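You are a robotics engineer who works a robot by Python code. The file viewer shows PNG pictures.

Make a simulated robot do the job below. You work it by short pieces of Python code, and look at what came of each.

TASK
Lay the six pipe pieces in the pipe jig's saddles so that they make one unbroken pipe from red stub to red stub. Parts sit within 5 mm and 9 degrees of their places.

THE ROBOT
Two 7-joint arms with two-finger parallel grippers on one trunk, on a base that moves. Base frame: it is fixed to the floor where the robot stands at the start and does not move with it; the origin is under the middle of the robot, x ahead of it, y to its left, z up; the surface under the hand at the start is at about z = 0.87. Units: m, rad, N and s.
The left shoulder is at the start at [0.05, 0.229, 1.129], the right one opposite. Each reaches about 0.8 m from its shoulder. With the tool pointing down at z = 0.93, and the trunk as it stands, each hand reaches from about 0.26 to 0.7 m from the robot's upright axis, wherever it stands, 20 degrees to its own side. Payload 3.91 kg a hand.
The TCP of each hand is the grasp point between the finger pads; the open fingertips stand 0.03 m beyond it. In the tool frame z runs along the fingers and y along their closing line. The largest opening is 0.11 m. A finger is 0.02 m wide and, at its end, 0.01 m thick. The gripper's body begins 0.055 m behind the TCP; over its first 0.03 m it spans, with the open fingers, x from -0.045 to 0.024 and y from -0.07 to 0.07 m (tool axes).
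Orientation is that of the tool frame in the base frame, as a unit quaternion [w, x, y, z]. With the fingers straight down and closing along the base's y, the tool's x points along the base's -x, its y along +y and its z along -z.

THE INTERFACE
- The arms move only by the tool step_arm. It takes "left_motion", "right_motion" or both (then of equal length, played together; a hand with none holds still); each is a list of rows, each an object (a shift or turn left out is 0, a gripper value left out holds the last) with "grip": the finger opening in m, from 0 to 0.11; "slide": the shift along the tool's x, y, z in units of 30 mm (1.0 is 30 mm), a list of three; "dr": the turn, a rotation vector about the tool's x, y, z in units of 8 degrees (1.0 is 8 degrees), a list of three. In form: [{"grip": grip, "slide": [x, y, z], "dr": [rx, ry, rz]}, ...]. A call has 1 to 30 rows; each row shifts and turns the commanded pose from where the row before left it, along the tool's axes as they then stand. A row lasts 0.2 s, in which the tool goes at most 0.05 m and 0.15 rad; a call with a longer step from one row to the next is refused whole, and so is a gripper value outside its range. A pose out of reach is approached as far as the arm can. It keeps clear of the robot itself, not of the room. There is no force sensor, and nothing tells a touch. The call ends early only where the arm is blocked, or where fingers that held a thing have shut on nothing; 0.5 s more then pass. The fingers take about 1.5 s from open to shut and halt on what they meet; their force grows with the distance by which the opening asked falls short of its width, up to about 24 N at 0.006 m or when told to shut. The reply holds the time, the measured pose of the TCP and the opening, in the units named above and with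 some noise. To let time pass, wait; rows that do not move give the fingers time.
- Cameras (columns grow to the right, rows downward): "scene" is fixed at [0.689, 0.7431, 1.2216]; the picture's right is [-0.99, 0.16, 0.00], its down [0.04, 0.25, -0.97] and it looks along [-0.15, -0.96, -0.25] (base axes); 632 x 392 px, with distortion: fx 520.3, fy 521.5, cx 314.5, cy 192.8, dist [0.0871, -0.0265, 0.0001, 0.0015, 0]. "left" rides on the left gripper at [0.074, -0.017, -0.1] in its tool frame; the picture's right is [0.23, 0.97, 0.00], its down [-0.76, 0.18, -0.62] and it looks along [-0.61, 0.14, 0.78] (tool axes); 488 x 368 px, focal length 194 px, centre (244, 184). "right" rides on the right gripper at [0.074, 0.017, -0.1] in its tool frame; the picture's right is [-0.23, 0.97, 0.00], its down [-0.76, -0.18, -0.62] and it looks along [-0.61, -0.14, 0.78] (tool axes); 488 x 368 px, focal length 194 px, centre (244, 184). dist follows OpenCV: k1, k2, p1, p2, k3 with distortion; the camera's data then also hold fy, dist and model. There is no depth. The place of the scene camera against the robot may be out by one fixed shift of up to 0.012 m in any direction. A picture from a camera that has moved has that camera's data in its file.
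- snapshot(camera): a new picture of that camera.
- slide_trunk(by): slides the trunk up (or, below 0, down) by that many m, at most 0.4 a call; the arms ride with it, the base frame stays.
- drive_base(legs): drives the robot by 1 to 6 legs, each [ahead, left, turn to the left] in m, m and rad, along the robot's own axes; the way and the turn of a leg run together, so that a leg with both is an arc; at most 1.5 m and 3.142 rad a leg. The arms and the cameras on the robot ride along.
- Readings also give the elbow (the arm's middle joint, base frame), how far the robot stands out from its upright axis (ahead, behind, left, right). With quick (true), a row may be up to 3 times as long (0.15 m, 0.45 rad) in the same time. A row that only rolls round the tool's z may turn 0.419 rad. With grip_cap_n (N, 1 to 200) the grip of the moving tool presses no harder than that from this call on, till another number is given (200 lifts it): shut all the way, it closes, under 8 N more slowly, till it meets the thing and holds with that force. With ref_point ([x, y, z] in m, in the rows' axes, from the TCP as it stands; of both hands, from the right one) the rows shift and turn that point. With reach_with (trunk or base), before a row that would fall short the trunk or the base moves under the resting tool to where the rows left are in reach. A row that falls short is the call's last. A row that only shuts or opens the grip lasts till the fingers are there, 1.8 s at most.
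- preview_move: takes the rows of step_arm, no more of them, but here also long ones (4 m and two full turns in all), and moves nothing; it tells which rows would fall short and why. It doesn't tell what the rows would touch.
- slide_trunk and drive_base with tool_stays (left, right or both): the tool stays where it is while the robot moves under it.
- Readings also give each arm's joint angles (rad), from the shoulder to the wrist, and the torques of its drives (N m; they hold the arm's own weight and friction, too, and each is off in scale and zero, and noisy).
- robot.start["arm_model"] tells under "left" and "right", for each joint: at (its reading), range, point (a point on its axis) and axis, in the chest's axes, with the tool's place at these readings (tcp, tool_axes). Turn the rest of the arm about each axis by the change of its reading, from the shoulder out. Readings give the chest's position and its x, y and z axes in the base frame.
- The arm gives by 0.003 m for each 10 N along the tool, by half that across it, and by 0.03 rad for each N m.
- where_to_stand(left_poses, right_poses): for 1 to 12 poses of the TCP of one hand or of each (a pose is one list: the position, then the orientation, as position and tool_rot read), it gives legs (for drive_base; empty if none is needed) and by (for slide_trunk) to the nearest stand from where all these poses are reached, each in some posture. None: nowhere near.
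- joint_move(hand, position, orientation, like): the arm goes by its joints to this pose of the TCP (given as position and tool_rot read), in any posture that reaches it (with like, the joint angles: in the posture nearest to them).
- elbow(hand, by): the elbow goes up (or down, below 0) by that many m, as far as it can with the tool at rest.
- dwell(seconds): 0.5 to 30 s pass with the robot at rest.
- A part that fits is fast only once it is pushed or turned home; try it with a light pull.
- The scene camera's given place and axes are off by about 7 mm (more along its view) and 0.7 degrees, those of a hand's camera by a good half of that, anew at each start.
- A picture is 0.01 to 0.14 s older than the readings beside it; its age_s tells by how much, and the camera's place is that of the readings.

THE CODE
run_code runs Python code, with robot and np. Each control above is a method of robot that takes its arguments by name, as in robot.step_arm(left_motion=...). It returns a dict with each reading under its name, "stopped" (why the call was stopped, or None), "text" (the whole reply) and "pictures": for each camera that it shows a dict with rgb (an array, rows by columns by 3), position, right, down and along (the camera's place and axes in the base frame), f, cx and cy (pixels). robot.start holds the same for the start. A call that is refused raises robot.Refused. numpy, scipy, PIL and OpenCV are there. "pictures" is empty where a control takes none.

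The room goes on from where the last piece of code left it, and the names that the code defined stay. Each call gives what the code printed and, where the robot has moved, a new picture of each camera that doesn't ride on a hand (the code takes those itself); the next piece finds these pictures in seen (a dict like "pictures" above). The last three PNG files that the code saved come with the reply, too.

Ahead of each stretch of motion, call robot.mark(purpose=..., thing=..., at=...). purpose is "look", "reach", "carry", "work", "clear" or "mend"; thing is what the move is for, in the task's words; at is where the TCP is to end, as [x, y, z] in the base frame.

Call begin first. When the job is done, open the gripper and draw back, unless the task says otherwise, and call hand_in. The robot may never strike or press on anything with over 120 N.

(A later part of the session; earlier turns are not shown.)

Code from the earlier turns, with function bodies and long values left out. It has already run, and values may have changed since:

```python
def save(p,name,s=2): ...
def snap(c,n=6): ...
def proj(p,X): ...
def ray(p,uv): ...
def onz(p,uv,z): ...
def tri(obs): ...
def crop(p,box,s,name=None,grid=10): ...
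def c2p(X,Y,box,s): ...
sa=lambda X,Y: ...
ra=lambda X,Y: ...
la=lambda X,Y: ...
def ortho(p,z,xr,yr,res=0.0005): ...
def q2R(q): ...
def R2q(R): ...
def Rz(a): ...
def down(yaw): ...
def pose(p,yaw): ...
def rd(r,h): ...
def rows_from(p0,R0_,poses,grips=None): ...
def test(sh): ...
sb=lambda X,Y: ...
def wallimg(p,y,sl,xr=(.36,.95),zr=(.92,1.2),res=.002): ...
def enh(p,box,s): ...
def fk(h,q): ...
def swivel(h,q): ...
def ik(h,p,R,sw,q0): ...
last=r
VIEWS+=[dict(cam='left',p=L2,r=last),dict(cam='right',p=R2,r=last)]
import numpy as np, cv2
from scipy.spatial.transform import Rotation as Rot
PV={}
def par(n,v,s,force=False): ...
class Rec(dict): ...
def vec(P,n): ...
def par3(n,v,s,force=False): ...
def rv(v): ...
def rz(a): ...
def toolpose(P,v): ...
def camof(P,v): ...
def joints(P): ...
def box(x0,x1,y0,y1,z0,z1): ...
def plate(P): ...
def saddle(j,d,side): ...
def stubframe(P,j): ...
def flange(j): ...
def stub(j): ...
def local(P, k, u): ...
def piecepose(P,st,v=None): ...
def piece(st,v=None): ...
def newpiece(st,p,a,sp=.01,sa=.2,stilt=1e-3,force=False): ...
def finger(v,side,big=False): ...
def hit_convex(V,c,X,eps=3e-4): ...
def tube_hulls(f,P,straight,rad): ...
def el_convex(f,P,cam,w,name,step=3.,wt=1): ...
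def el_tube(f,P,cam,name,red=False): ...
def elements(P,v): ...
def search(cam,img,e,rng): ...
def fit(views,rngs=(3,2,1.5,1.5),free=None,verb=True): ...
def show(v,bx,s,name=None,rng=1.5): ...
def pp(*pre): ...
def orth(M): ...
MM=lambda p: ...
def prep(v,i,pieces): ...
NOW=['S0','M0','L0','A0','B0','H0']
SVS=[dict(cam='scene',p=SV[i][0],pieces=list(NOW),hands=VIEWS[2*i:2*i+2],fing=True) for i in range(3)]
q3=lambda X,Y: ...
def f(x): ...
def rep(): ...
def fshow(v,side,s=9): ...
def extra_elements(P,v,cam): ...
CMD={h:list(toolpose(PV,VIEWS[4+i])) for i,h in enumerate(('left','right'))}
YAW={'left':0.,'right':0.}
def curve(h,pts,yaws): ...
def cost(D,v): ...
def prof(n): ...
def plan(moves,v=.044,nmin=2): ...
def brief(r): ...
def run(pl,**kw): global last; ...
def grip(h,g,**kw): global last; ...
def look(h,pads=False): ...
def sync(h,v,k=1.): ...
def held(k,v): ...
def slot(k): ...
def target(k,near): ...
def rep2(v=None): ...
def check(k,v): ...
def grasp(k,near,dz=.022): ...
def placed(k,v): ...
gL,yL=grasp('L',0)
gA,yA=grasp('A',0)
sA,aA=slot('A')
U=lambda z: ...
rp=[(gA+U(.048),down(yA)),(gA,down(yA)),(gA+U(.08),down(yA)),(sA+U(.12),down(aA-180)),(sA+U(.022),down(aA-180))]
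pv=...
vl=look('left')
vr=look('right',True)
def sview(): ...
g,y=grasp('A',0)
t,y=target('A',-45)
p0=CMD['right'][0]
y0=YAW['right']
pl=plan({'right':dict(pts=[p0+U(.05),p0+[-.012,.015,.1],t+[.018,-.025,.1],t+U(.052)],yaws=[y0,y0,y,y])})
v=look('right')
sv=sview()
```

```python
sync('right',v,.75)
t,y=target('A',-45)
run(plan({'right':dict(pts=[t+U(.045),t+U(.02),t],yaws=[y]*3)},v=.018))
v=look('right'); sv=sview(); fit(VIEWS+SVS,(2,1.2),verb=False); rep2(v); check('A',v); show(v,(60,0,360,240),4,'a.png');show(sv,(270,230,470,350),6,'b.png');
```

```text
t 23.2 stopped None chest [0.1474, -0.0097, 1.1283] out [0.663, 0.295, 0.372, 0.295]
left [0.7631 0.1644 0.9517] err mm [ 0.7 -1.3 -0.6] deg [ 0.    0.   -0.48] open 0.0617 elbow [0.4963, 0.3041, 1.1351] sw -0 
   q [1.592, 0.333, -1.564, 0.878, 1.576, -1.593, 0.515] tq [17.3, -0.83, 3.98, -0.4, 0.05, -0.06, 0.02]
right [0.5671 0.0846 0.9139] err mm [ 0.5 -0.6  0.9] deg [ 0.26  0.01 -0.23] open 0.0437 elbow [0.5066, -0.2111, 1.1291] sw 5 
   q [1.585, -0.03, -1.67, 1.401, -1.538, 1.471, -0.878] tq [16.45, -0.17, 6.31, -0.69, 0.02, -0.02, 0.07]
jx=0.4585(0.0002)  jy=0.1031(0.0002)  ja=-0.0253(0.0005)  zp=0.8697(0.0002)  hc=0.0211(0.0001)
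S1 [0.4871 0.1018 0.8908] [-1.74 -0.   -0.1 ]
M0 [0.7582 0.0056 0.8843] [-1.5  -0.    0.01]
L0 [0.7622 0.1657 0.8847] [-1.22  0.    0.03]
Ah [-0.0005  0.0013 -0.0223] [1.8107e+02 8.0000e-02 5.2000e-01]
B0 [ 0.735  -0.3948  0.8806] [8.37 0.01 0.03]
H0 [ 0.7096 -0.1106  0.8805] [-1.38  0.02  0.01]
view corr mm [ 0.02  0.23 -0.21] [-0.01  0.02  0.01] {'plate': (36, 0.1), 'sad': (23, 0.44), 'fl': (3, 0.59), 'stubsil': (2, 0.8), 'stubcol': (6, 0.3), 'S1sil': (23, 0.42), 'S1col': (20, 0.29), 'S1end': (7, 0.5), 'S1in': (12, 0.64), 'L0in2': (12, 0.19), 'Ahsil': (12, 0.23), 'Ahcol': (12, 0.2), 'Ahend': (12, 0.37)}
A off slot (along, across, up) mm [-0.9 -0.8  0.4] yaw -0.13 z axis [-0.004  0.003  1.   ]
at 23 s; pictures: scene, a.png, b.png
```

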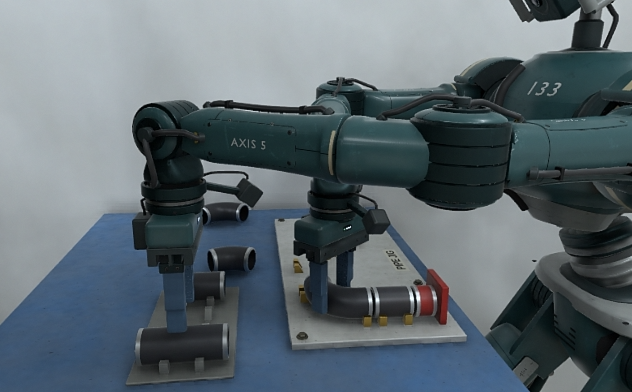

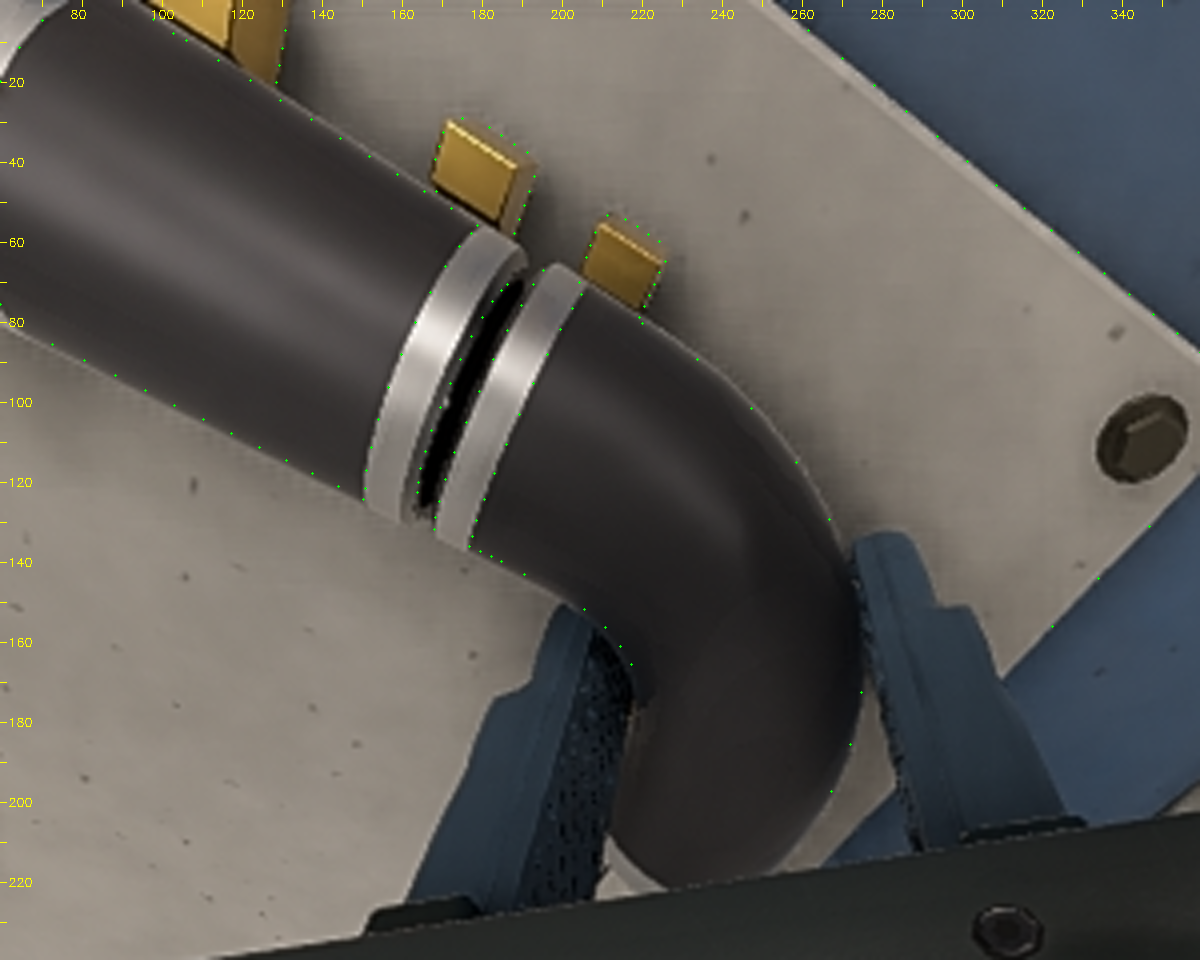

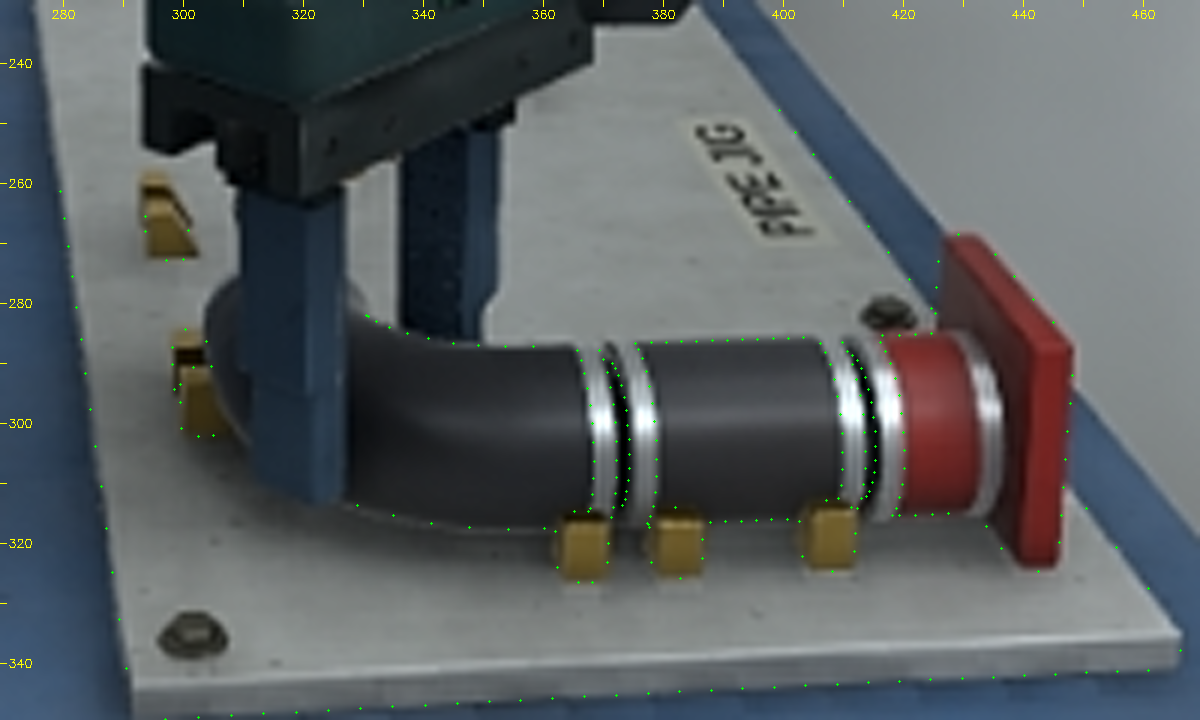

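```python
gH,yH=grasp('H',-180,.0245); p0=CMD['right'][0]; y0=YAW['right']
pl=plan({'right':dict(pts=[p0+U(.05),p0+[.005,-.02,.095],gH+[-.05,.05,.11],gH+U(.085),gH+U(.046)],yaws=[y0,y0-3,y0-45,yH+15,yH])})
W=pl[1]['right'][3]; lc=CMD['left'][0]+CMD['left'][1]@[.085,-.017,-.11]
print(len(W),[round(np.linalg.norm(w[:3]+down(w[3])@[.085,.017,-.11]-lc),3) for w in W]); print(W.round(3))
assert min(np.linalg.norm(w[:3]+down(w[3])@[.085,.017,-.11]-lc) for w in W)>.12
robot.mark(purpose='clear',thing='90 degree bend pipe piece',at=(p0+U(.06)).tolist())
grip('right',.062); placed('A',v)
v=look('right')
robot.mark(purpose='reach',thing='45 degree bend pipe piece',at=gH.tolist())
run(pl)
vr=look('right',True); sv=sview(); fit(VIEWS+SVS,(2.5,1.5,1.2),verb=False); rep2(vr); show(vr,(0,0,488,280),3,'a.png');
def status():
    for st in NOW:
        if st[1]=='1':
            p,R=piecepose(PV,st); s,a=slot(st[0]); print(st,'off (along, across, up) mm',(Rz(-a)@(p-s)*1e3).round(1),'yaw %.2f'%((np.degrees(PV[st+'a'])-a+90)%180-90),'tilt %.2f'%np.degrees(np.arccos(R[2,2])))
status()
```

```text
21 [np.float64(0.157), np.float64(0.152), np.float64(0.14), np.float64(0.125), np.float64(0.113), np.float64(0.107), np.float64(0.108), np.float64(0.116), np.float64(0.128), np.float64(0.143), np.float64(0.16), np.float64(0.178), np.float64(0.197), np.float64(0.215), np.float64(0.234), np.float64(0.251), np.float64(0.268), np.float64(0.283), np.float64(0.295), np.float64(0.301), np.float64(0.303)]
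[[ 5.67000e-01  8.50000e-02  9.30000e-01 -4.74950e+01]
 [ 5.69000e-01  7.90000e-02  9.63000e-01 -4.86100e+01]
 [ 5.80000e-01  5.80000e-02  9.93000e-01 -5.40170e+01]
 [ 5.94000e-01  3.50000e-02  1.00300e+00 -6.12270e+01]
 [ 6.08000e-01  1.40000e-02  1.00800e+00 -6.86970e+01]
 [ 6.21000e-01 -4.00000e-03  1.01000e+00 -7.62930e+01]
 [ 6.33000e-01 -2.00000e-02  1.01000e+00 -8.39530e+01]
 [ 6.43000e-01 -3.30000e-02  1.01000e+00 -9.16500e+01]
 [ 6.52000e-01 -4.50000e-02  1.00800e+00 -9.93670e+01]
 [ 6.61000e-01 -5.50000e-02  1.00700e+00 -1.07096e+02]
 [ 6.68000e-01 -6.40000e-02  1.00500e+00 -1.14832e+02]
 [ 6.75000e-01 -7.30000e-02  1.00300e+00 -1.22572e+02]
 [ 6.82000e-01 -8.00000e-02  1.00000e+00 -1.30313e+02]
 [ 6.88000e-01 -8.60000e-02  9.97000e-01 -1.38056e+02]
 [ 6.93000e-01 -9.20000e-02  9.92000e-01 -1.45800e+02]
 [ 6.98000e-01 -9.80000e-02  9.87000e-01 -1.53544e+02]
 [ 7.03000e-01 -1.03000e-01  9.81000e-01 -1.61287e+02]
 [ 7.06000e-01 -1.06000e-01  9.73000e-01 -1.69029e+02]
 [ 7.09000e-01 -1.09000e-01  9.63000e-01 -1.75733e+02]
 [ 7.10000e-01 -1.10000e-01  9.55000e-01 -1.79847e+02]
 [ 7.10000e-01 -1.10000e-01  9.51000e-01 -1.81382e+02]]
Traceback (most recent call last):
  File "code25", line 6, in <module>
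    assert min(np.linalg.norm(w[:3]+down(w[3])@[.085,.017,-.11]-lc) for w in W)>.12
           ^^^^^^^^^^^^^^^^^^^^^^^^^^^^^^^^^^^^^^^^^^^^^^^^^^^^^^^^^^^^^^^^^^^^^^^^
AssertionError
at 23 s; pictures: none, as the robot has not moved
```

```python
pl=plan({'right':dict(pts=[p0+U(.05),p0+[.0,-.035,.095],gH+[-.075,.02,.11],gH+U(.085),gH+U(.046)],yaws=[y0,y0-2,y0-40,yH+15,yH])})
W=pl[1]['right'][3]
md=min(np.linalg.norm(w[:3]+down(w[3])@[.085,.017,-.11]-lc) for w in W);print(md); assert md>.12
def elbows(h,W,sw=0):
    q=np.array(last[h+'_joint angles']);c=np.array(last['chest position']);o=[]
    for w in W:
        q,e,mg=ik(h,w[:3]-c,down(w[3]),sw,q); o.append(fk(h,q)[2][3]+c)
    return np.array(o)
el=elbows('right',W); print(el[:,1].round(3)); assert el[:,1].min()>-.4
robot.mark(purpose='clear',thing='90 degree bend pipe piece',at=(p0+U(.06)).tolist())
grip('right',.062); placed('A',v)
v=look('right')
robot.mark(purpose='reach',thing='45 degree bend pipe piece',at=gH.tolist())
run(pl)
vr=look('right',True); sv=sview(); fit(VIEWS+SVS,(2.5,1.5,1.2),verb=False); rep2(vr); show(vr,(0,0,488,280),3,'a.png');
def status():
    for st in NOW:
        if st[1]=='1':
            p,R=piecepose(PV,st); s,a=slot(st[0]); print(st,'off (along, across, up) mm',(Rz(-a)@(p-s)*1e3).round(1),'yaw %.2f'%((np.degrees(PV[st+'a'])-a+90)%180-90),'tilt %.2f'%np.degrees(np.arccos(R[2,2])))
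status()
```

```text
0.13233666182468504
[-0.21  -0.218 -0.244 -0.271 -0.292 -0.306 -0.317 -0.324 -0.329 -0.331
 -0.333 -0.333 -0.332 -0.331 -0.33  -0.328 -0.326 -0.324 -0.322 -0.322
 -0.322]
t 23.7 stopped None chest [0.1472, -0.0099, 1.1283] out [0.663, 0.295, 0.372, 0.295]
left [0.763  0.1642 0.9518] err mm [ 0.6 -1.5 -0.5] deg [ 0.    0.   -0.48] open 0.0617 elbow [0.4963, 0.3041, 1.1351] sw -0 
   q [1.592, 0.333, -1.564, 0.878, 1.576, -1.593, 0.515] tq [17.0, -0.38, 3.74, -0.21, 0.01, -0.01, 0.01]
right [0.5669 0.0842 0.9131] err mm [ 0.3 -1.   0.1] deg [-0.06  0.15  0.03] open 0.0618 elbow [0.5066, -0.2111, 1.1291] sw 5 
   q [1.585, -0.031, -1.672, 1.401, -1.538, 1.475, -0.885] tq [15.18, -0.01, 5.54, -0.31, 0.01, -0.08, 0.11]
t 28.4 stopped None chest [0.1472, -0.0097, 1.1278] out [0.663, 0.295, 0.372, 0.378]
left [0.7629 0.1643 0.9518] err mm [ 0.5 -1.4 -0.5] deg [ 0.    0.   -0.48] open 0.0617 elbow [0.4963, 0.3041, 1.1351] sw -0 
   q [1.592, 0.333, -1.562, 0.878, 1.576, -1.593, 0.515] tq [16.93, -0.04, 3.79, -0.17, 0.03, -0.02, -0.04]
right [ 0.7099 -0.1101  0.9512] err mm [ 0.3 -0.4  0.2] deg [-0.23 -0.11  0.01] open 0.0618 elbow [0.4989, -0.3202, 1.1564] sw 9 
   q [1.679, 0.332, -1.717, 1.187, -1.438, 1.508, 0.873] tq [18.73, 0.21, 5.31, -0.66, 0.06, -0.08, 0.12]
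jx=0.4585(0.0002)  jy=0.1030(0.0001)  ja=-0.0252(0.0005)  zp=0.8697(0.0002)  hc=0.0211(0.0001)
S1 [0.4871 0.1017 0.8909] [-1.69 -0.   -0.16]
M0 [0.7582 0.0056 0.8844] [-1.47 -0.    0.  ]
L0 [0.7622 0.1656 0.8848] [-1.21  0.    0.03]
A1 [0.568  0.0861 0.891 ] [ 1.3294e+02  5.0000e-02 -1.0000e-01]
B0 [ 0.7349 -0.3949  0.8806] [8.35 0.01 0.03]
H0 [ 0.7096 -0.1109  0.8805] [-1.44  0.02  0.01]
view corr mm [-0.1   0.49  0.19] [-0.01  0.01 -0.02] {'plate': (21, 0.26), 'sad': (4, 0.14), 'M0sil': (24, 0.3), 'M0col': (24, 0.14), 'M0end': (24, 0.32), 'L0sil': (3, 0.24), 'L0col': (6, 0.04), 'L0end': (7, 0.31), 'H0sil': (24, 0.21), 'H0col': (24, 0.12), 'H0end': (12, 0.1), 'H0in': (3, 1.23), 'pad': (28, 0.08)}
S1 off (along, across, up) mm [ 0.4 -0.6  0.1] yaw -0.24 tilt 0.16
A1 off (along, across, up) mm [-0.9 -0.5  0.2] yaw -0.62 tilt 0.12
at 28 s; pictures: scene, a.png
```

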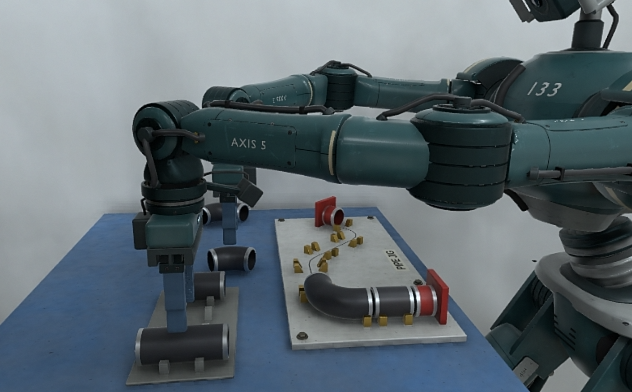

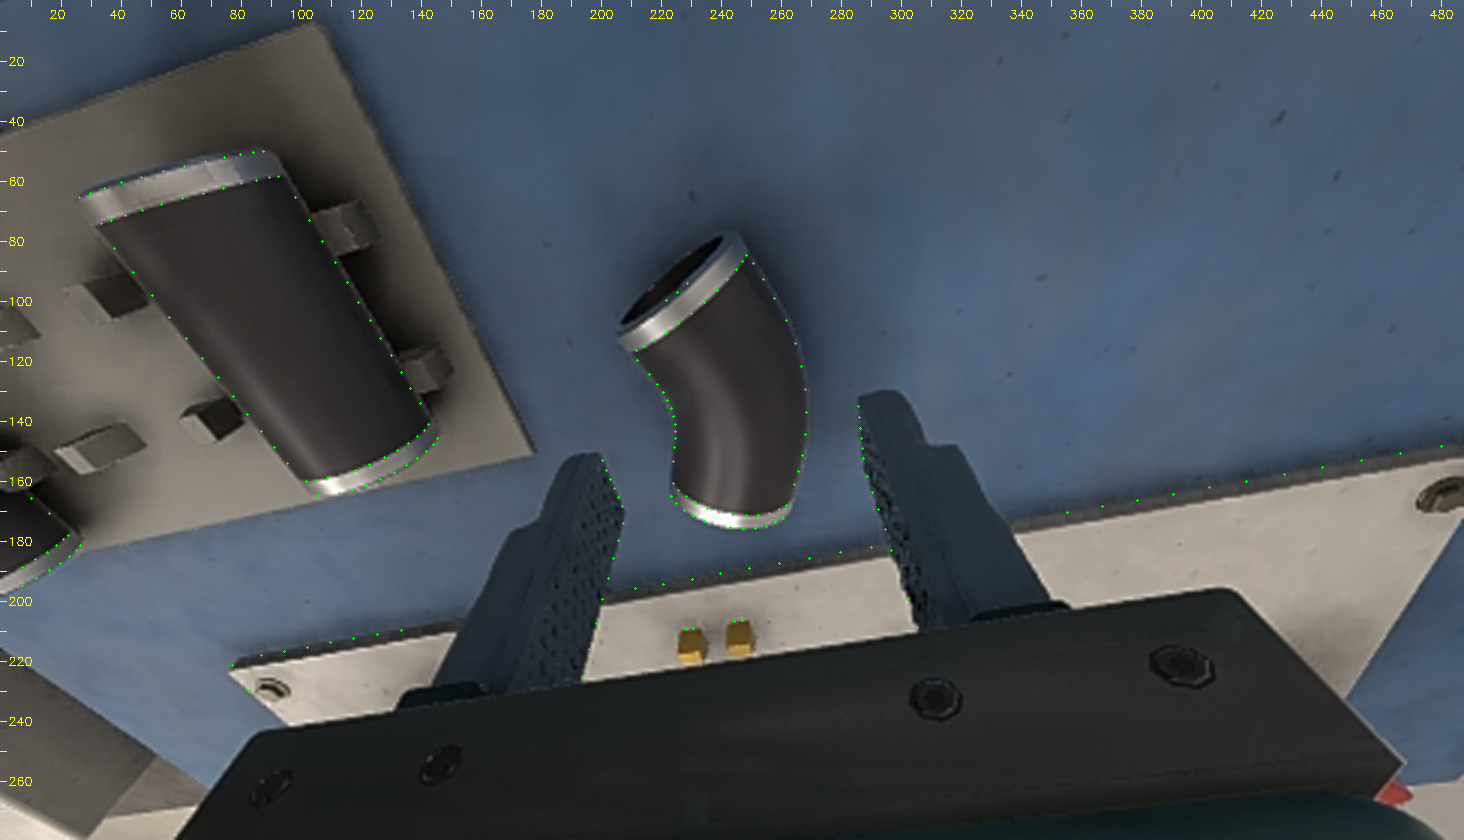

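```python
sync('right',vr,.7)
g,y=grasp('H',-180,.0243)
run(plan({'right':dict(pts=[g+U(.025),g],yaws=[y,y])},v=.025))
grip('right',.03); assert .04<last['right_opening']<.046
v=look('right'); held('H',v); fit(VIEWS+SVS,(2.5,1.5),verb=False); rep2(v); show(v,(100,20,400,240),4,'c.png')
t,y=target('H',-114); p0=CMD['right'][0]; y0=YAW['right']
pl=plan({'right':dict(pts=[p0+U(.04),p0+[-.015,0,.075],t+[.015,0,.075],t+U(.04)],yaws=[y0+3,y0+15,y-5,y])})
el=elbows('right',pl[1]['right'][3]); print(el[:,1].round(3)); assert el[:,1].min()>-.405
robot.mark(purpose='carry',thing='45 degree bend pipe piece',at=t.tolist())
run(pl)
v=look('right'); sv=sview(); fit(VIEWS+SVS,(2.5,1.5,1.2),verb=False); rep2(v); check('H',v); show(v,(0,0,488,280),3,'a.png');show(sv,(250,190,450,340),6,'b.png');status()
```

```text
t 29.4 stopped None chest [0.1471, -0.0097, 1.1278] out [0.663, 0.295, 0.372, 0.379]
left [0.7629 0.1643 0.9518] err mm [ 0.5 -1.4 -0.5] deg [ 0.    0.   -0.48] open 0.0617 elbow [0.4963, 0.3041, 1.1351] sw -0 
   q [1.592, 0.333, -1.562, 0.878, 1.576, -1.593, 0.515] tq [16.89, 0.12, 3.87, -0.46, -0.01, -0.01, 0.0]
right [ 0.7083 -0.1102  0.9041] err mm [-1.3 -0.2 -0.7] deg [0.23 0.23 0.07] open 0.0618 elbow [0.497, -0.3212, 1.1338] sw 9 
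   q [1.602, 0.332, -1.742, 1.183, -1.477, 1.435, 0.869] tq [18.77, -0.34, 5.02, -0.67, 0.0, 0.1, 0.12]
t 30.1 stopped None chest [0.1472, -0.0097, 1.1278] out [0.663, 0.295, 0.372, 0.379]
left [0.7629 0.1643 0.9518] err mm [ 0.5 -1.4 -0.5] deg [ 0.    0.   -0.48] open 0.0617 elbow [0.4963, 0.3041, 1.1351] sw -0 
   q [1.592, 0.333, -1.562, 0.878, 1.576, -1.593, 0.515] tq [17.1, 0.29, 3.77, 0.07, 0.0, -0.03, 0.01]
right [ 0.7082 -0.1101  0.9043] err mm [-1.4 -0.1 -0.5] deg [0.23 0.23 0.07] open 0.0438 elbow [0.497, -0.3212, 1.1338] sw 9 
   q [1.602, 0.332, -1.742, 1.185, -1.478, 1.433, 0.869] tq [18.89, 0.16, 4.91, -0.62, 0.09, 0.03, 0.08]
jx=0.4584(0.0002)  jy=0.1030(0.0001)  ja=-0.0252(0.0005)  zp=0.8697(0.0002)  hc=0.0211(0.0001)
S1 [0.4871 0.1017 0.8909] [-1.69 -0.   -0.22]
M0 [0.7581 0.0056 0.8844] [-1.51 -0.    0.01]
L0 [0.7621 0.1655 0.8848] [-1.21  0.    0.04]
A1 [0.5679 0.0861 0.891 ] [ 1.3285e+02  3.0000e-02 -2.2000e-01]
B0 [ 0.7349 -0.3949  0.8806] [8.35 0.02 0.03]
Hh [-0.0016  0.001  -0.0244] [ 1.8084e+02 -6.0000e-02 -3.3000e-01]
view corr mm [0.32 0.35 0.02] [ 0. -0.  0.] {'M0sil': (19, 0.36), 'M0col': (18, 0.42), 'M0end': (17, 0.28), 'Hhsil': (16, 0.43), 'Hhcol': (22, 0.48), 'Hhend': (4, 0.18), 'Hhin': (12, 0.32)}
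[-0.322 -0.327 -0.337 -0.347 -0.356 -0.365 -0.374 -0.382 -0.388 -0.392
 -0.393]
t 32.7 stopped None chest [0.1473, -0.0098, 1.1285] out [0.663, 0.295, 0.372, 0.442]
left [0.763  0.1642 0.9518] err mm [ 0.6 -1.5 -0.5] deg [ 0.    0.   -0.48] open 0.0617 elbow [0.4963, 0.3041, 1.1351] sw -0 
   q [1.59, 0.333, -1.564, 0.878, 1.576, -1.593, 0.515] tq [17.03, -0.05, 3.74, -0.12, 0.0, -0.05, 0.02]
right [ 0.5713 -0.1122  0.9536] err mm [ 0.7 -1.3 -1.6] deg [-0.03  0.25  0.13] open 0.0435 elbow [0.4666, -0.391, 1.1619] sw 6 
   q [1.698, 0.581, -1.677, 1.862, -1.475, 1.508, 0.134] tq [15.19, 0.01, 6.04, -1.0, 0.16, 0.08, 0.04]
jx=0.4583(0.0002)  jy=0.1030(0.0001)  ja=-0.0252(0.0005)  zp=0.8697(0.0002)  hc=0.0211(0.0001)
S1 [0.487  0.1017 0.8909] [-1.69 -0.   -0.15]
M0 [0.7581 0.0056 0.8844] [-1.51 -0.    0.01]
L0 [0.7621 0.1655 0.8848] [-1.21  0.    0.04]
A1 [0.5678 0.0861 0.891 ] [ 1.3282e+02  6.0000e-02 -2.0000e-01]
B0 [ 0.7348 -0.3948  0.8805] [8.35 0.01 0.03]
Hh [-0.0023  0.0013 -0.0237] [180.82   0.25  -1.24]
view corr mm [ 0.3   0.24 -0.71] [ 0.   -0.   -0.03] {'plate': (29, 0.19), 'sad': (49, 0.59), 'line': (8, 0.3), 'Hhsil': (16, 0.31), 'Hhcol': (22, 0.26), 'Hhend': (5, 0.12), 'Hhin': (12, 0.53)}
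H off slot (along, across, up) mm [ 0.8 -1.1 39.8] yaw 0.09 z axis [-0.    -0.022  1.   ]
S1 off (along, across, up) mm [ 0.4 -0.6  0.1] yaw -0.24 tilt 0.15
A1 off (along, across, up) mm [-0.8 -0.5  0.2] yaw -0.74 tilt 0.21
at 33 s; pictures: scene, c.png, a.png, b.png
```

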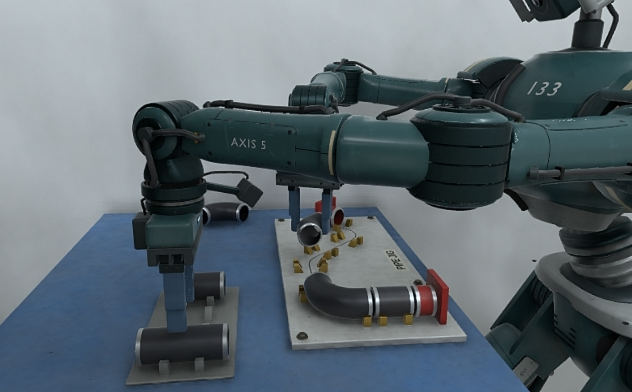

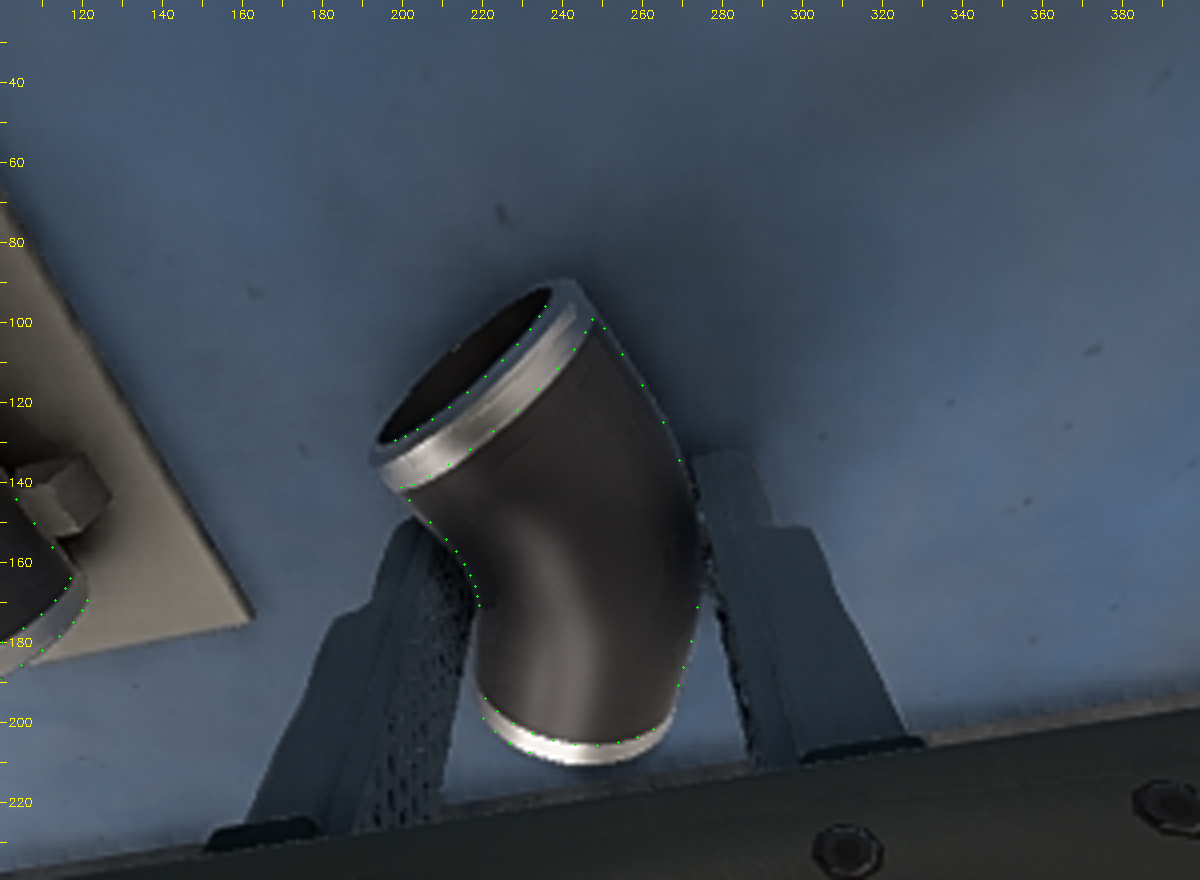

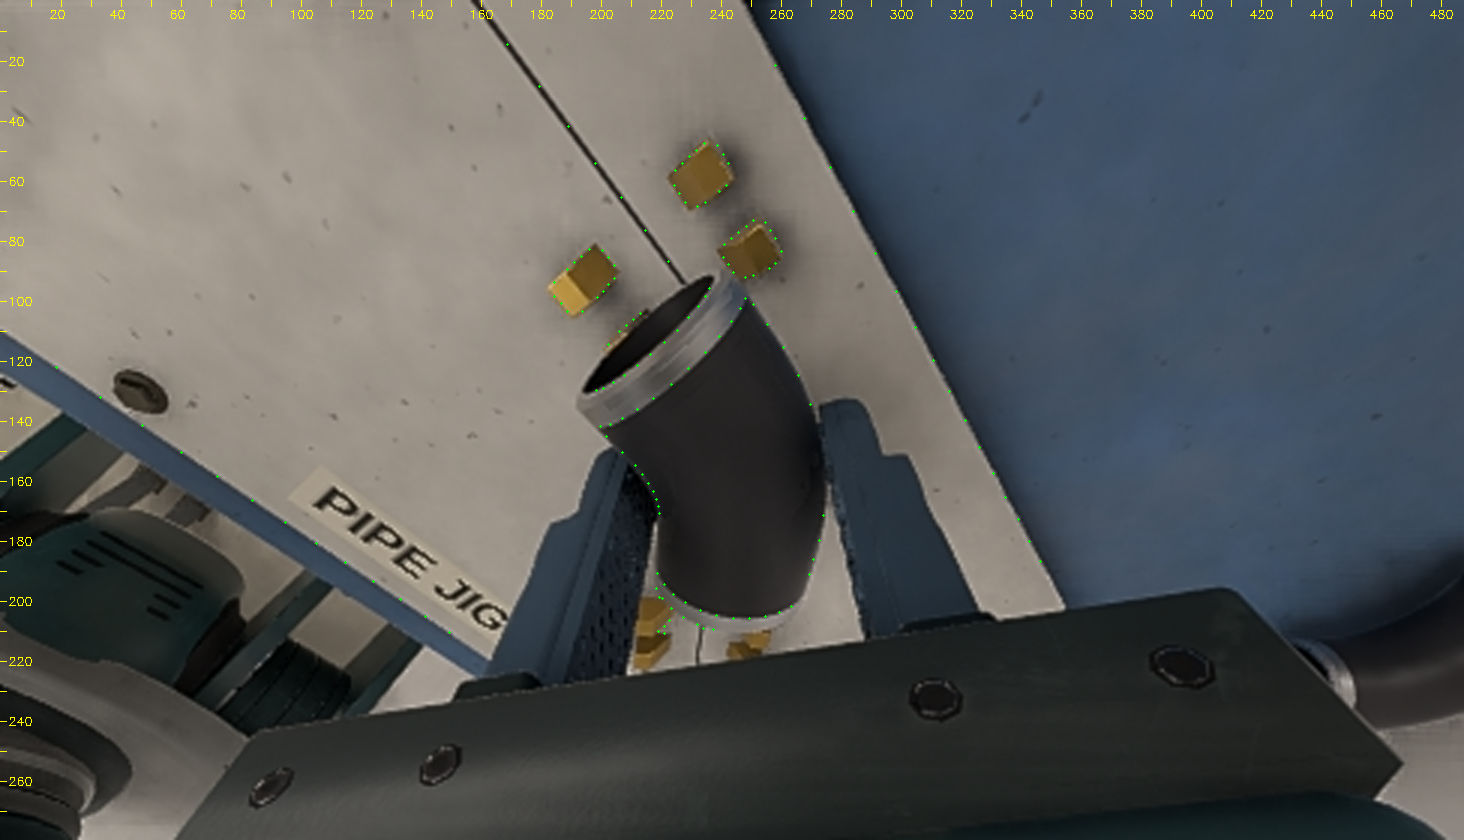

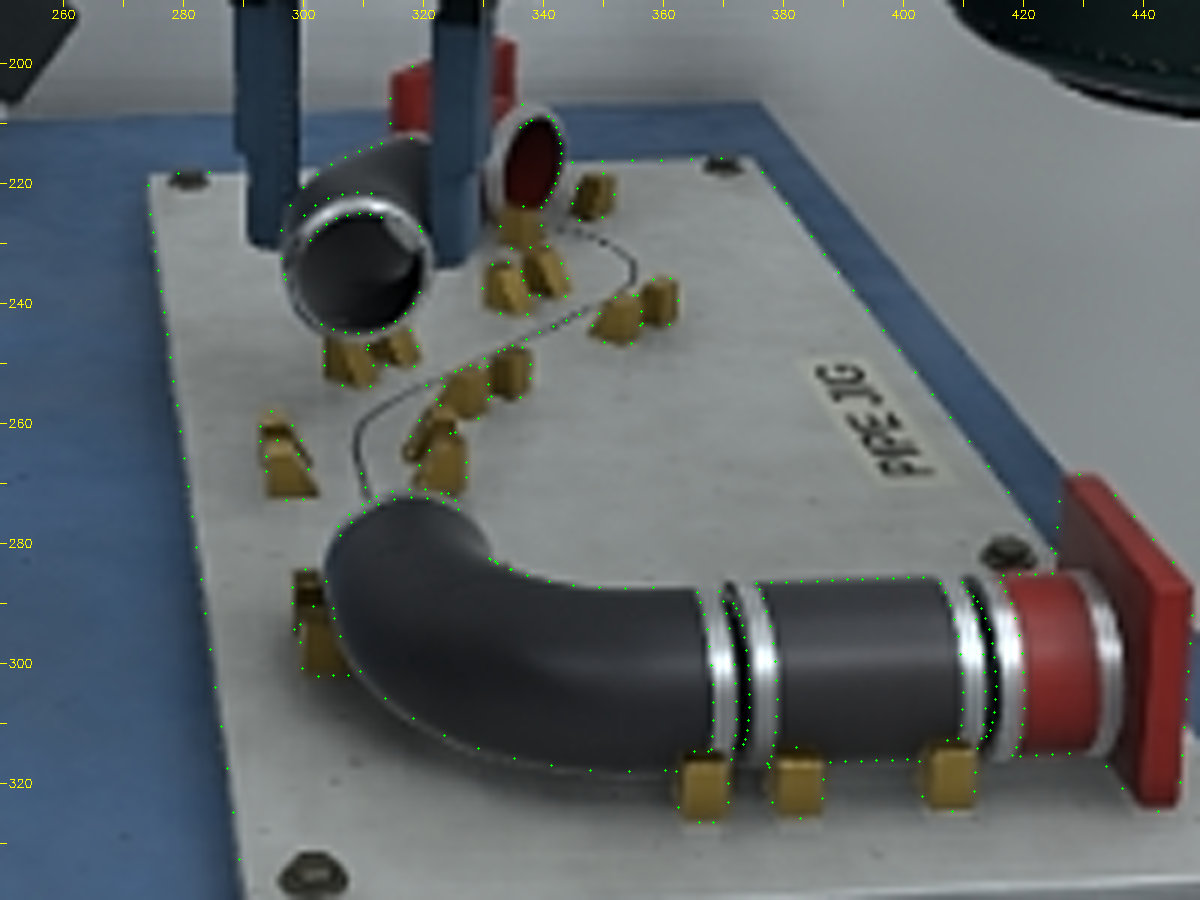

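```python
sync('right',v,.8)
t,y=target('H',-114)
run(plan({'right':dict(pts=[t+U(.032),t+U(.015),t],yaws=[y]*3)},v=.018))
v=look('right'); sv=sview(); fit(VIEWS+SVS,(2,1.2),verb=False); rep2(v); check('H',v); show(v,(100,20,400,240),4,'a.png');show(sv,(250,190,450,340),6,'b.png');
```

```text
t 33.7 stopped None chest [0.1473, -0.011, 1.1284] out [0.663, 0.295, 0.372, 0.443]
left [0.763  0.1642 0.952 ] err mm [ 0.6 -1.5 -0.3] deg [ 0.    0.   -0.48] open 0.0617 elbow [0.4983, 0.3015, 1.1357] sw -0 
   q [1.593, 0.333, -1.562, 0.878, 1.578, -1.597, 0.515] tq [17.08, -0.43, 3.79, -0.31, -0.01, 0.02, 0.0]
right [ 0.5706 -0.1119  0.9158] err mm [ 0.6 -0.5  1.3] deg [-0.03  0.25  0.01] open 0.0435 elbow [0.4702, -0.3918, 1.1485] sw 8 
   q [1.656, 0.576, -1.744, 1.866, -1.534, 1.431, 0.145] tq [13.02, -0.5, 5.0, -0.51, -0.01, -0.23, 0.07]
jx=0.4583(0.0002)  jy=0.1030(0.0001)  ja=-0.0251(0.0005)  zp=0.8697(0.0002)  hc=0.0210(0.0001)
S1 [0.487  0.1017 0.8909] [-1.66 -0.   -0.15]
M0 [0.7581 0.0055 0.8844] [-1.51 -0.    0.01]
L0 [0.7621 0.1655 0.8848] [-1.21  0.    0.04]
A1 [0.5678 0.0861 0.891 ] [ 1.3279e+02  1.0000e-02 -2.8000e-01]
B0 [ 0.7349 -0.3947  0.8806] [8.35 0.01 0.03]
Hh [-0.0022  0.0012 -0.0238] [180.82   0.41  -1.29]
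view corr mm [-0.15  0.14  0.13] [ 0.02  0.03 -0.02] {'plate': (17, 0.42), 'sad': (57, 0.46), 'line': (7, 0.43), 'Hhsil': (16, 0.61), 'Hhcol': (22, 0.32), 'Hhend': (5, 0.18), 'Hhin': (12, 0.55)}
H off slot (along, across, up) mm [-0.2 -0.4  1.3] yaw -0.02 z axis [ 0.002 -0.024  1.   ]
at 34 s; pictures: scene, a.png, b.png
```

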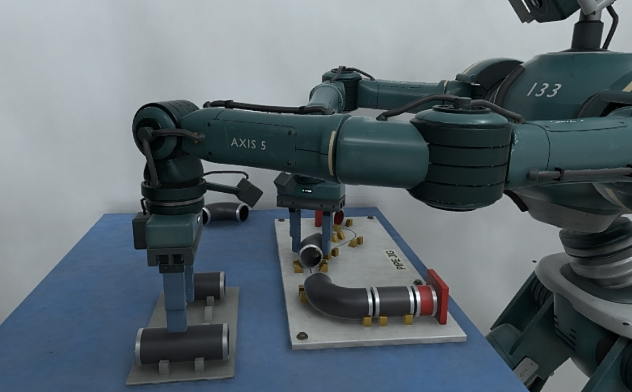

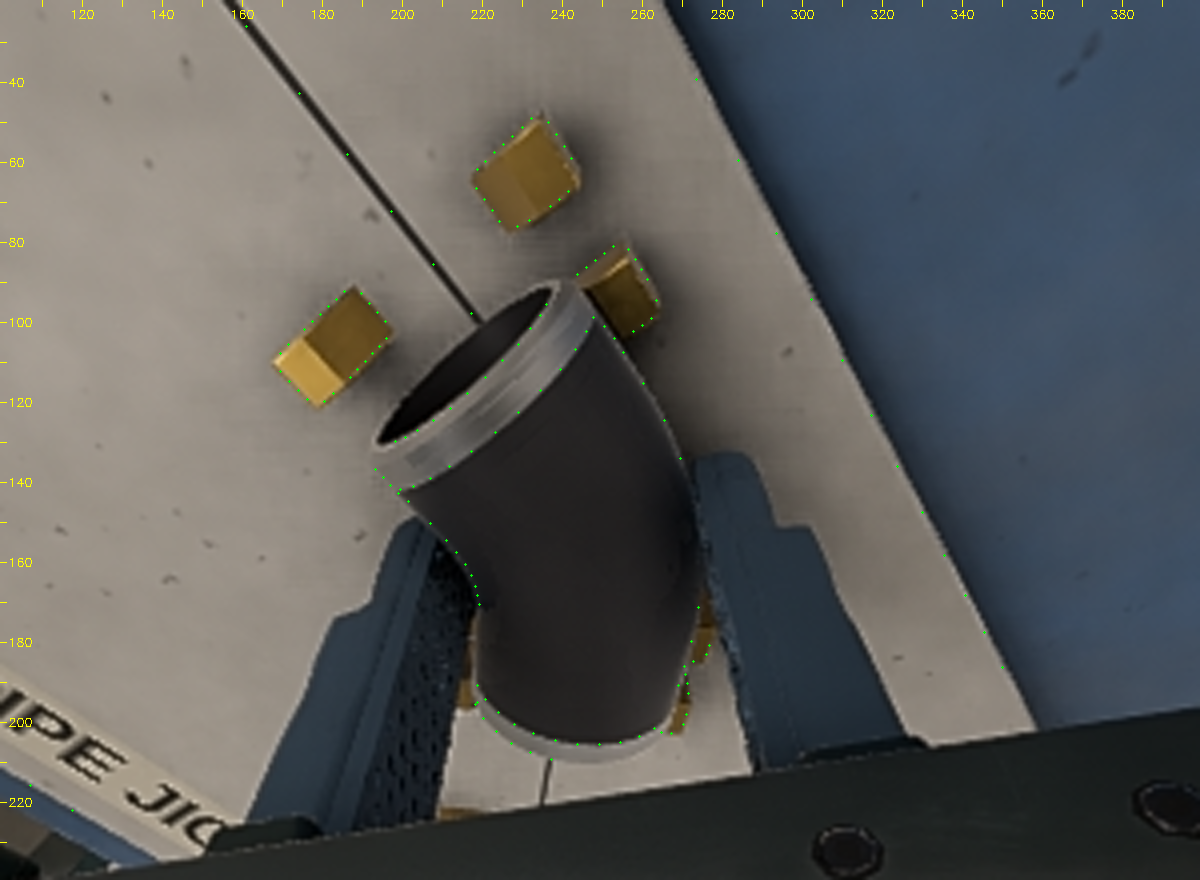

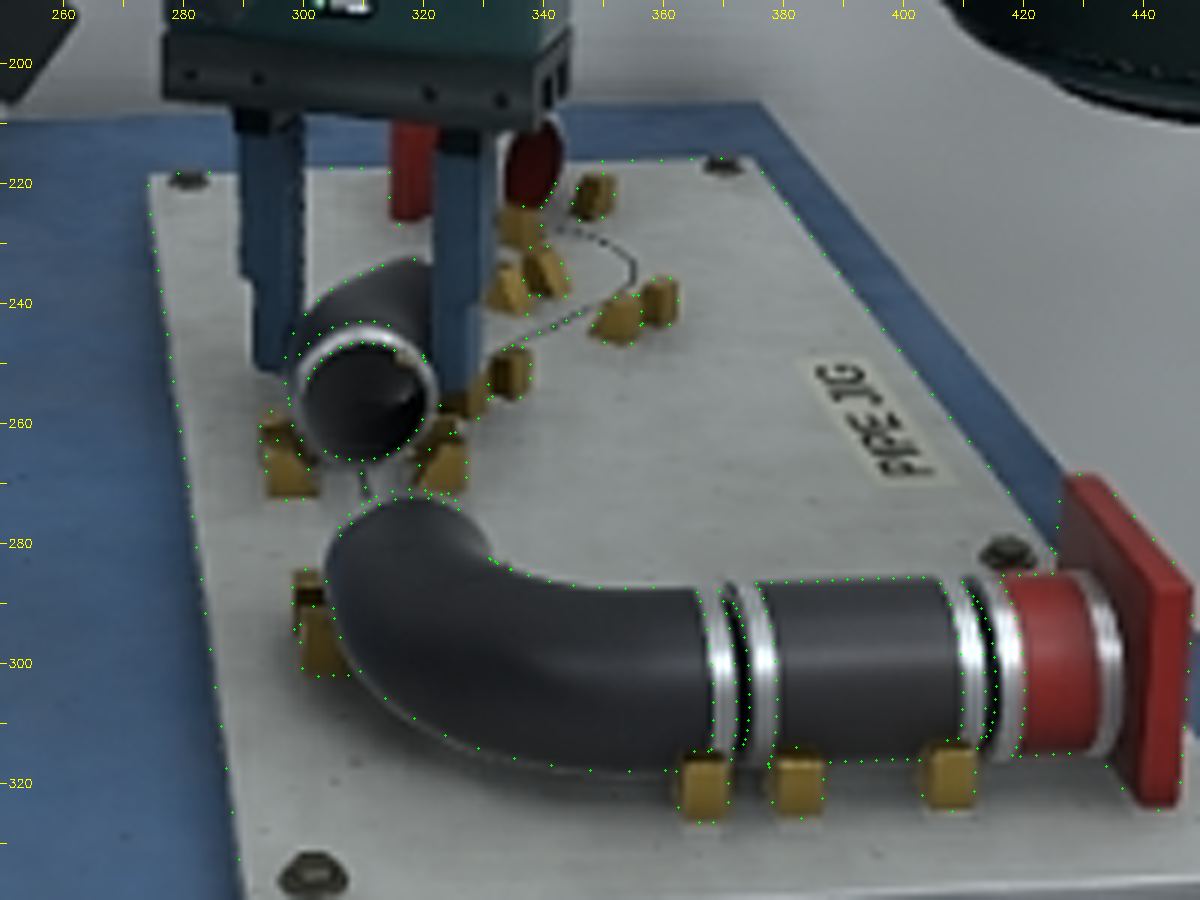

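```python
p0=CMD['right'][0]; y0=YAW['right']; gB,yB=grasp('B',-180)
tl,Rl=rd(last,'left'); CMD['left']=[CMD['left'][0]+.7*(tl-CMD['left'][0]),rv(.6*Rot.from_matrix(Rl@CMD['left'][1].T).as_rotvec())@CMD['left'][1]]
gL,yL=grasp('L',0)
pl=plan({'right':dict(pts=[p0+U(.05),p0+[.015,0,.085],np.array([.76,-.12,1.0]),np.array([.765,-.32,.99])],yaws=[y0,y0-5,(y0+yB)/2,yB]),
 'left':dict(pts=[gL+U(.025),gL],yaws=[yL,yL])})
el=elbows('right',pl[1]['right'][3]); print(el[:,1].round(3),pl[1]['right'][3].round(3)); assert el[:,1].min()>-.405
robot.mark(purpose='clear',thing='45 degree bend pipe piece',at=(p0+U(.06)).tolist())
grip('right',.062); placed('H',v)
v=look('right')
robot.mark(purpose='reach',thing='long straight pipe piece',at=gL.tolist())
run(pl)
grip('left',.03); assert .04<last['left_opening']<.046
v=look('left'); held('L',v); sv=sview(); fit(VIEWS+SVS,(2.5,1.5),verb=False); rep2(v); status(); show(v,(100,20,400,240),4,'a.png');show(sv,(250,190,450,340),6,'b.png');
```

```text
[-0.394 -0.392 -0.382 -0.367 -0.352 -0.344 -0.343 -0.347 -0.356 -0.366
 -0.375 -0.381 -0.383] [[ 5.70000e-01 -1.11000e-01  9.31000e-01 -1.14864e+02]
 [ 5.76000e-01 -1.12000e-01  9.62000e-01 -1.16251e+02]
 [ 6.05000e-01 -1.13000e-01  9.86000e-01 -1.21227e+02]
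 [ 6.41000e-01 -1.14000e-01  9.93000e-01 -1.26707e+02]
 [ 6.76000e-01 -1.21000e-01  9.96000e-01 -1.32442e+02]
 [ 7.05000e-01 -1.38000e-01  9.97000e-01 -1.38631e+02]
 [ 7.28000e-01 -1.62000e-01  9.97000e-01 -1.44952e+02]
 [ 7.44000e-01 -1.92000e-01  9.96000e-01 -1.51157e+02]
 [ 7.54000e-01 -2.26000e-01  9.95000e-01 -1.57145e+02]
 [ 7.61000e-01 -2.61000e-01  9.93000e-01 -1.62897e+02]
 [ 7.64000e-01 -2.93000e-01  9.91000e-01 -1.67700e+02]
 [ 7.65000e-01 -3.13000e-01  9.90000e-01 -1.70580e+02]
 [ 7.65000e-01 -3.20000e-01  9.90000e-01 -1.71646e+02]]
t 34.5 stopped None chest [0.1473, -0.0108, 1.1283] out [0.663, 0.295, 0.372, 0.443]
left [0.7629 0.1643 0.9517] err mm [ 0.1 -0.4 -0.4] deg [ 0.    0.   -0.19] open 0.0617 elbow [0.4983, 0.3015, 1.1357] sw -0 
   q [1.593, 0.333, -1.562, 0.878, 1.576, -1.597, 0.515] tq [17.21, -0.3, 3.67, -0.23, 0.07, -0.06, -0.03]
right [ 0.5692 -0.1118  0.9134] err mm [-0.8 -0.4 -1.1] deg [-0.06  0.1   0.01] open 0.0617 elbow [0.4668, -0.3887, 1.1494] sw 8 
   q [1.655, 0.574, -1.745, 1.866, -1.538, 1.429, 0.147] tq [14.2, 0.08, 5.29, -1.17, 0.08, 0.0, 0.04]
t 37.7 stopped None chest [0.1465, -0.0096, 1.1285] out [0.718, 0.295, 0.374, 0.433]
left [0.762  0.1627 0.9064] err mm [-0.1 -2.8 -0.4] deg [ 0.    0.   -0.05] open 0.0617 elbow [0.4972, 0.3049, 1.1158] sw 1 
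   q [1.525, 0.335, -1.593, 0.885, 1.56, -1.513, 0.529] tq [17.33, 0.08, 3.72, 0.01, 0.03, 0.01, 0.02]
right [ 0.7643 -0.3191  0.9916] err mm [-0.7  0.9  1.6] deg [-0.11 -0.12 -0.09] open 0.0617 elbow [0.4717, -0.3853, 1.1625] sw 5 
   q [1.712, 0.548, -1.693, 0.827, -1.45, 1.616, 0.133] tq [19.16, -0.76, 4.07, -1.07, 0.14, 0.08, 0.03]
t 38.4 stopped None chest [0.1465, -0.0095, 1.1285] out [0.718, 0.295, 0.374, 0.433]
left [0.7607 0.1646 0.9076] err mm [-1.4 -0.9  0.8] deg [ 0.11 -0.12 -0.05] open 0.0417 elbow [0.4972, 0.3049, 1.1158] sw 1 
   q [1.525, 0.337, -1.593, 0.885, 1.56, -1.513, 0.527] tq [16.59, -1.67, 4.15, 0.48, 0.26, 0.06, 0.01]
right [ 0.7633 -0.3193  0.9908] err mm [-1.7  0.7  0.8] deg [-0.11 -0.12 -0.09] open 0.0617 elbow [0.4705, -0.3842, 1.1639] sw 5 
   q [1.712, 0.546, -1.691, 0.827, -1.449, 1.616, 0.133] tq [18.72, -0.79, 3.85, -0.5, 0.09, -0.04, 0.06]
jx=0.4583(0.0002)  jy=0.1030(0.0001)  ja=-0.0250(0.0005)  zp=0.8698(0.0002)  hc=0.0210(0.0001)
S1 [0.4869 0.1017 0.8909] [-1.64 -0.   -0.15]
M0 [0.758  0.0055 0.8844] [-1.5  -0.    0.01]
Lh [ 0.0001  0.0002 -0.0224] [0.05 0.   0.35]
A1 [0.5677 0.0861 0.8911] [132.72  -0.29  -0.48]
B0 [ 0.7349 -0.3947  0.8807] [8.36 0.01 0.03]
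H1 [ 0.5718 -0.1104  0.8913] [66.12 -0.15 -0.77]
view corr mm [ 0.04 -0.11  0.05] [-0. -0.  0.] {'M0sil': (12, 0.6), 'M0col': (7, 0.05), 'M0end': (2, 0.33), 'Lhsil': (13, 0.14), 'Lhcol': (12, 0.21), 'Lhin': (12, 0.95)}
S1 off (along, across, up) mm [ 0.4 -0.5  0.1] yaw -0.20 tilt 0.15
A1 off (along, across, up) mm [-0.8 -0.5  0.3] yaw -0.84 tilt 0.56
H1 off (along, across, up) mm [-0.5  0.1  0.5] yaw 0.06 tilt 0.79
at 38 s; pictures: scene, a.png, b.png
```

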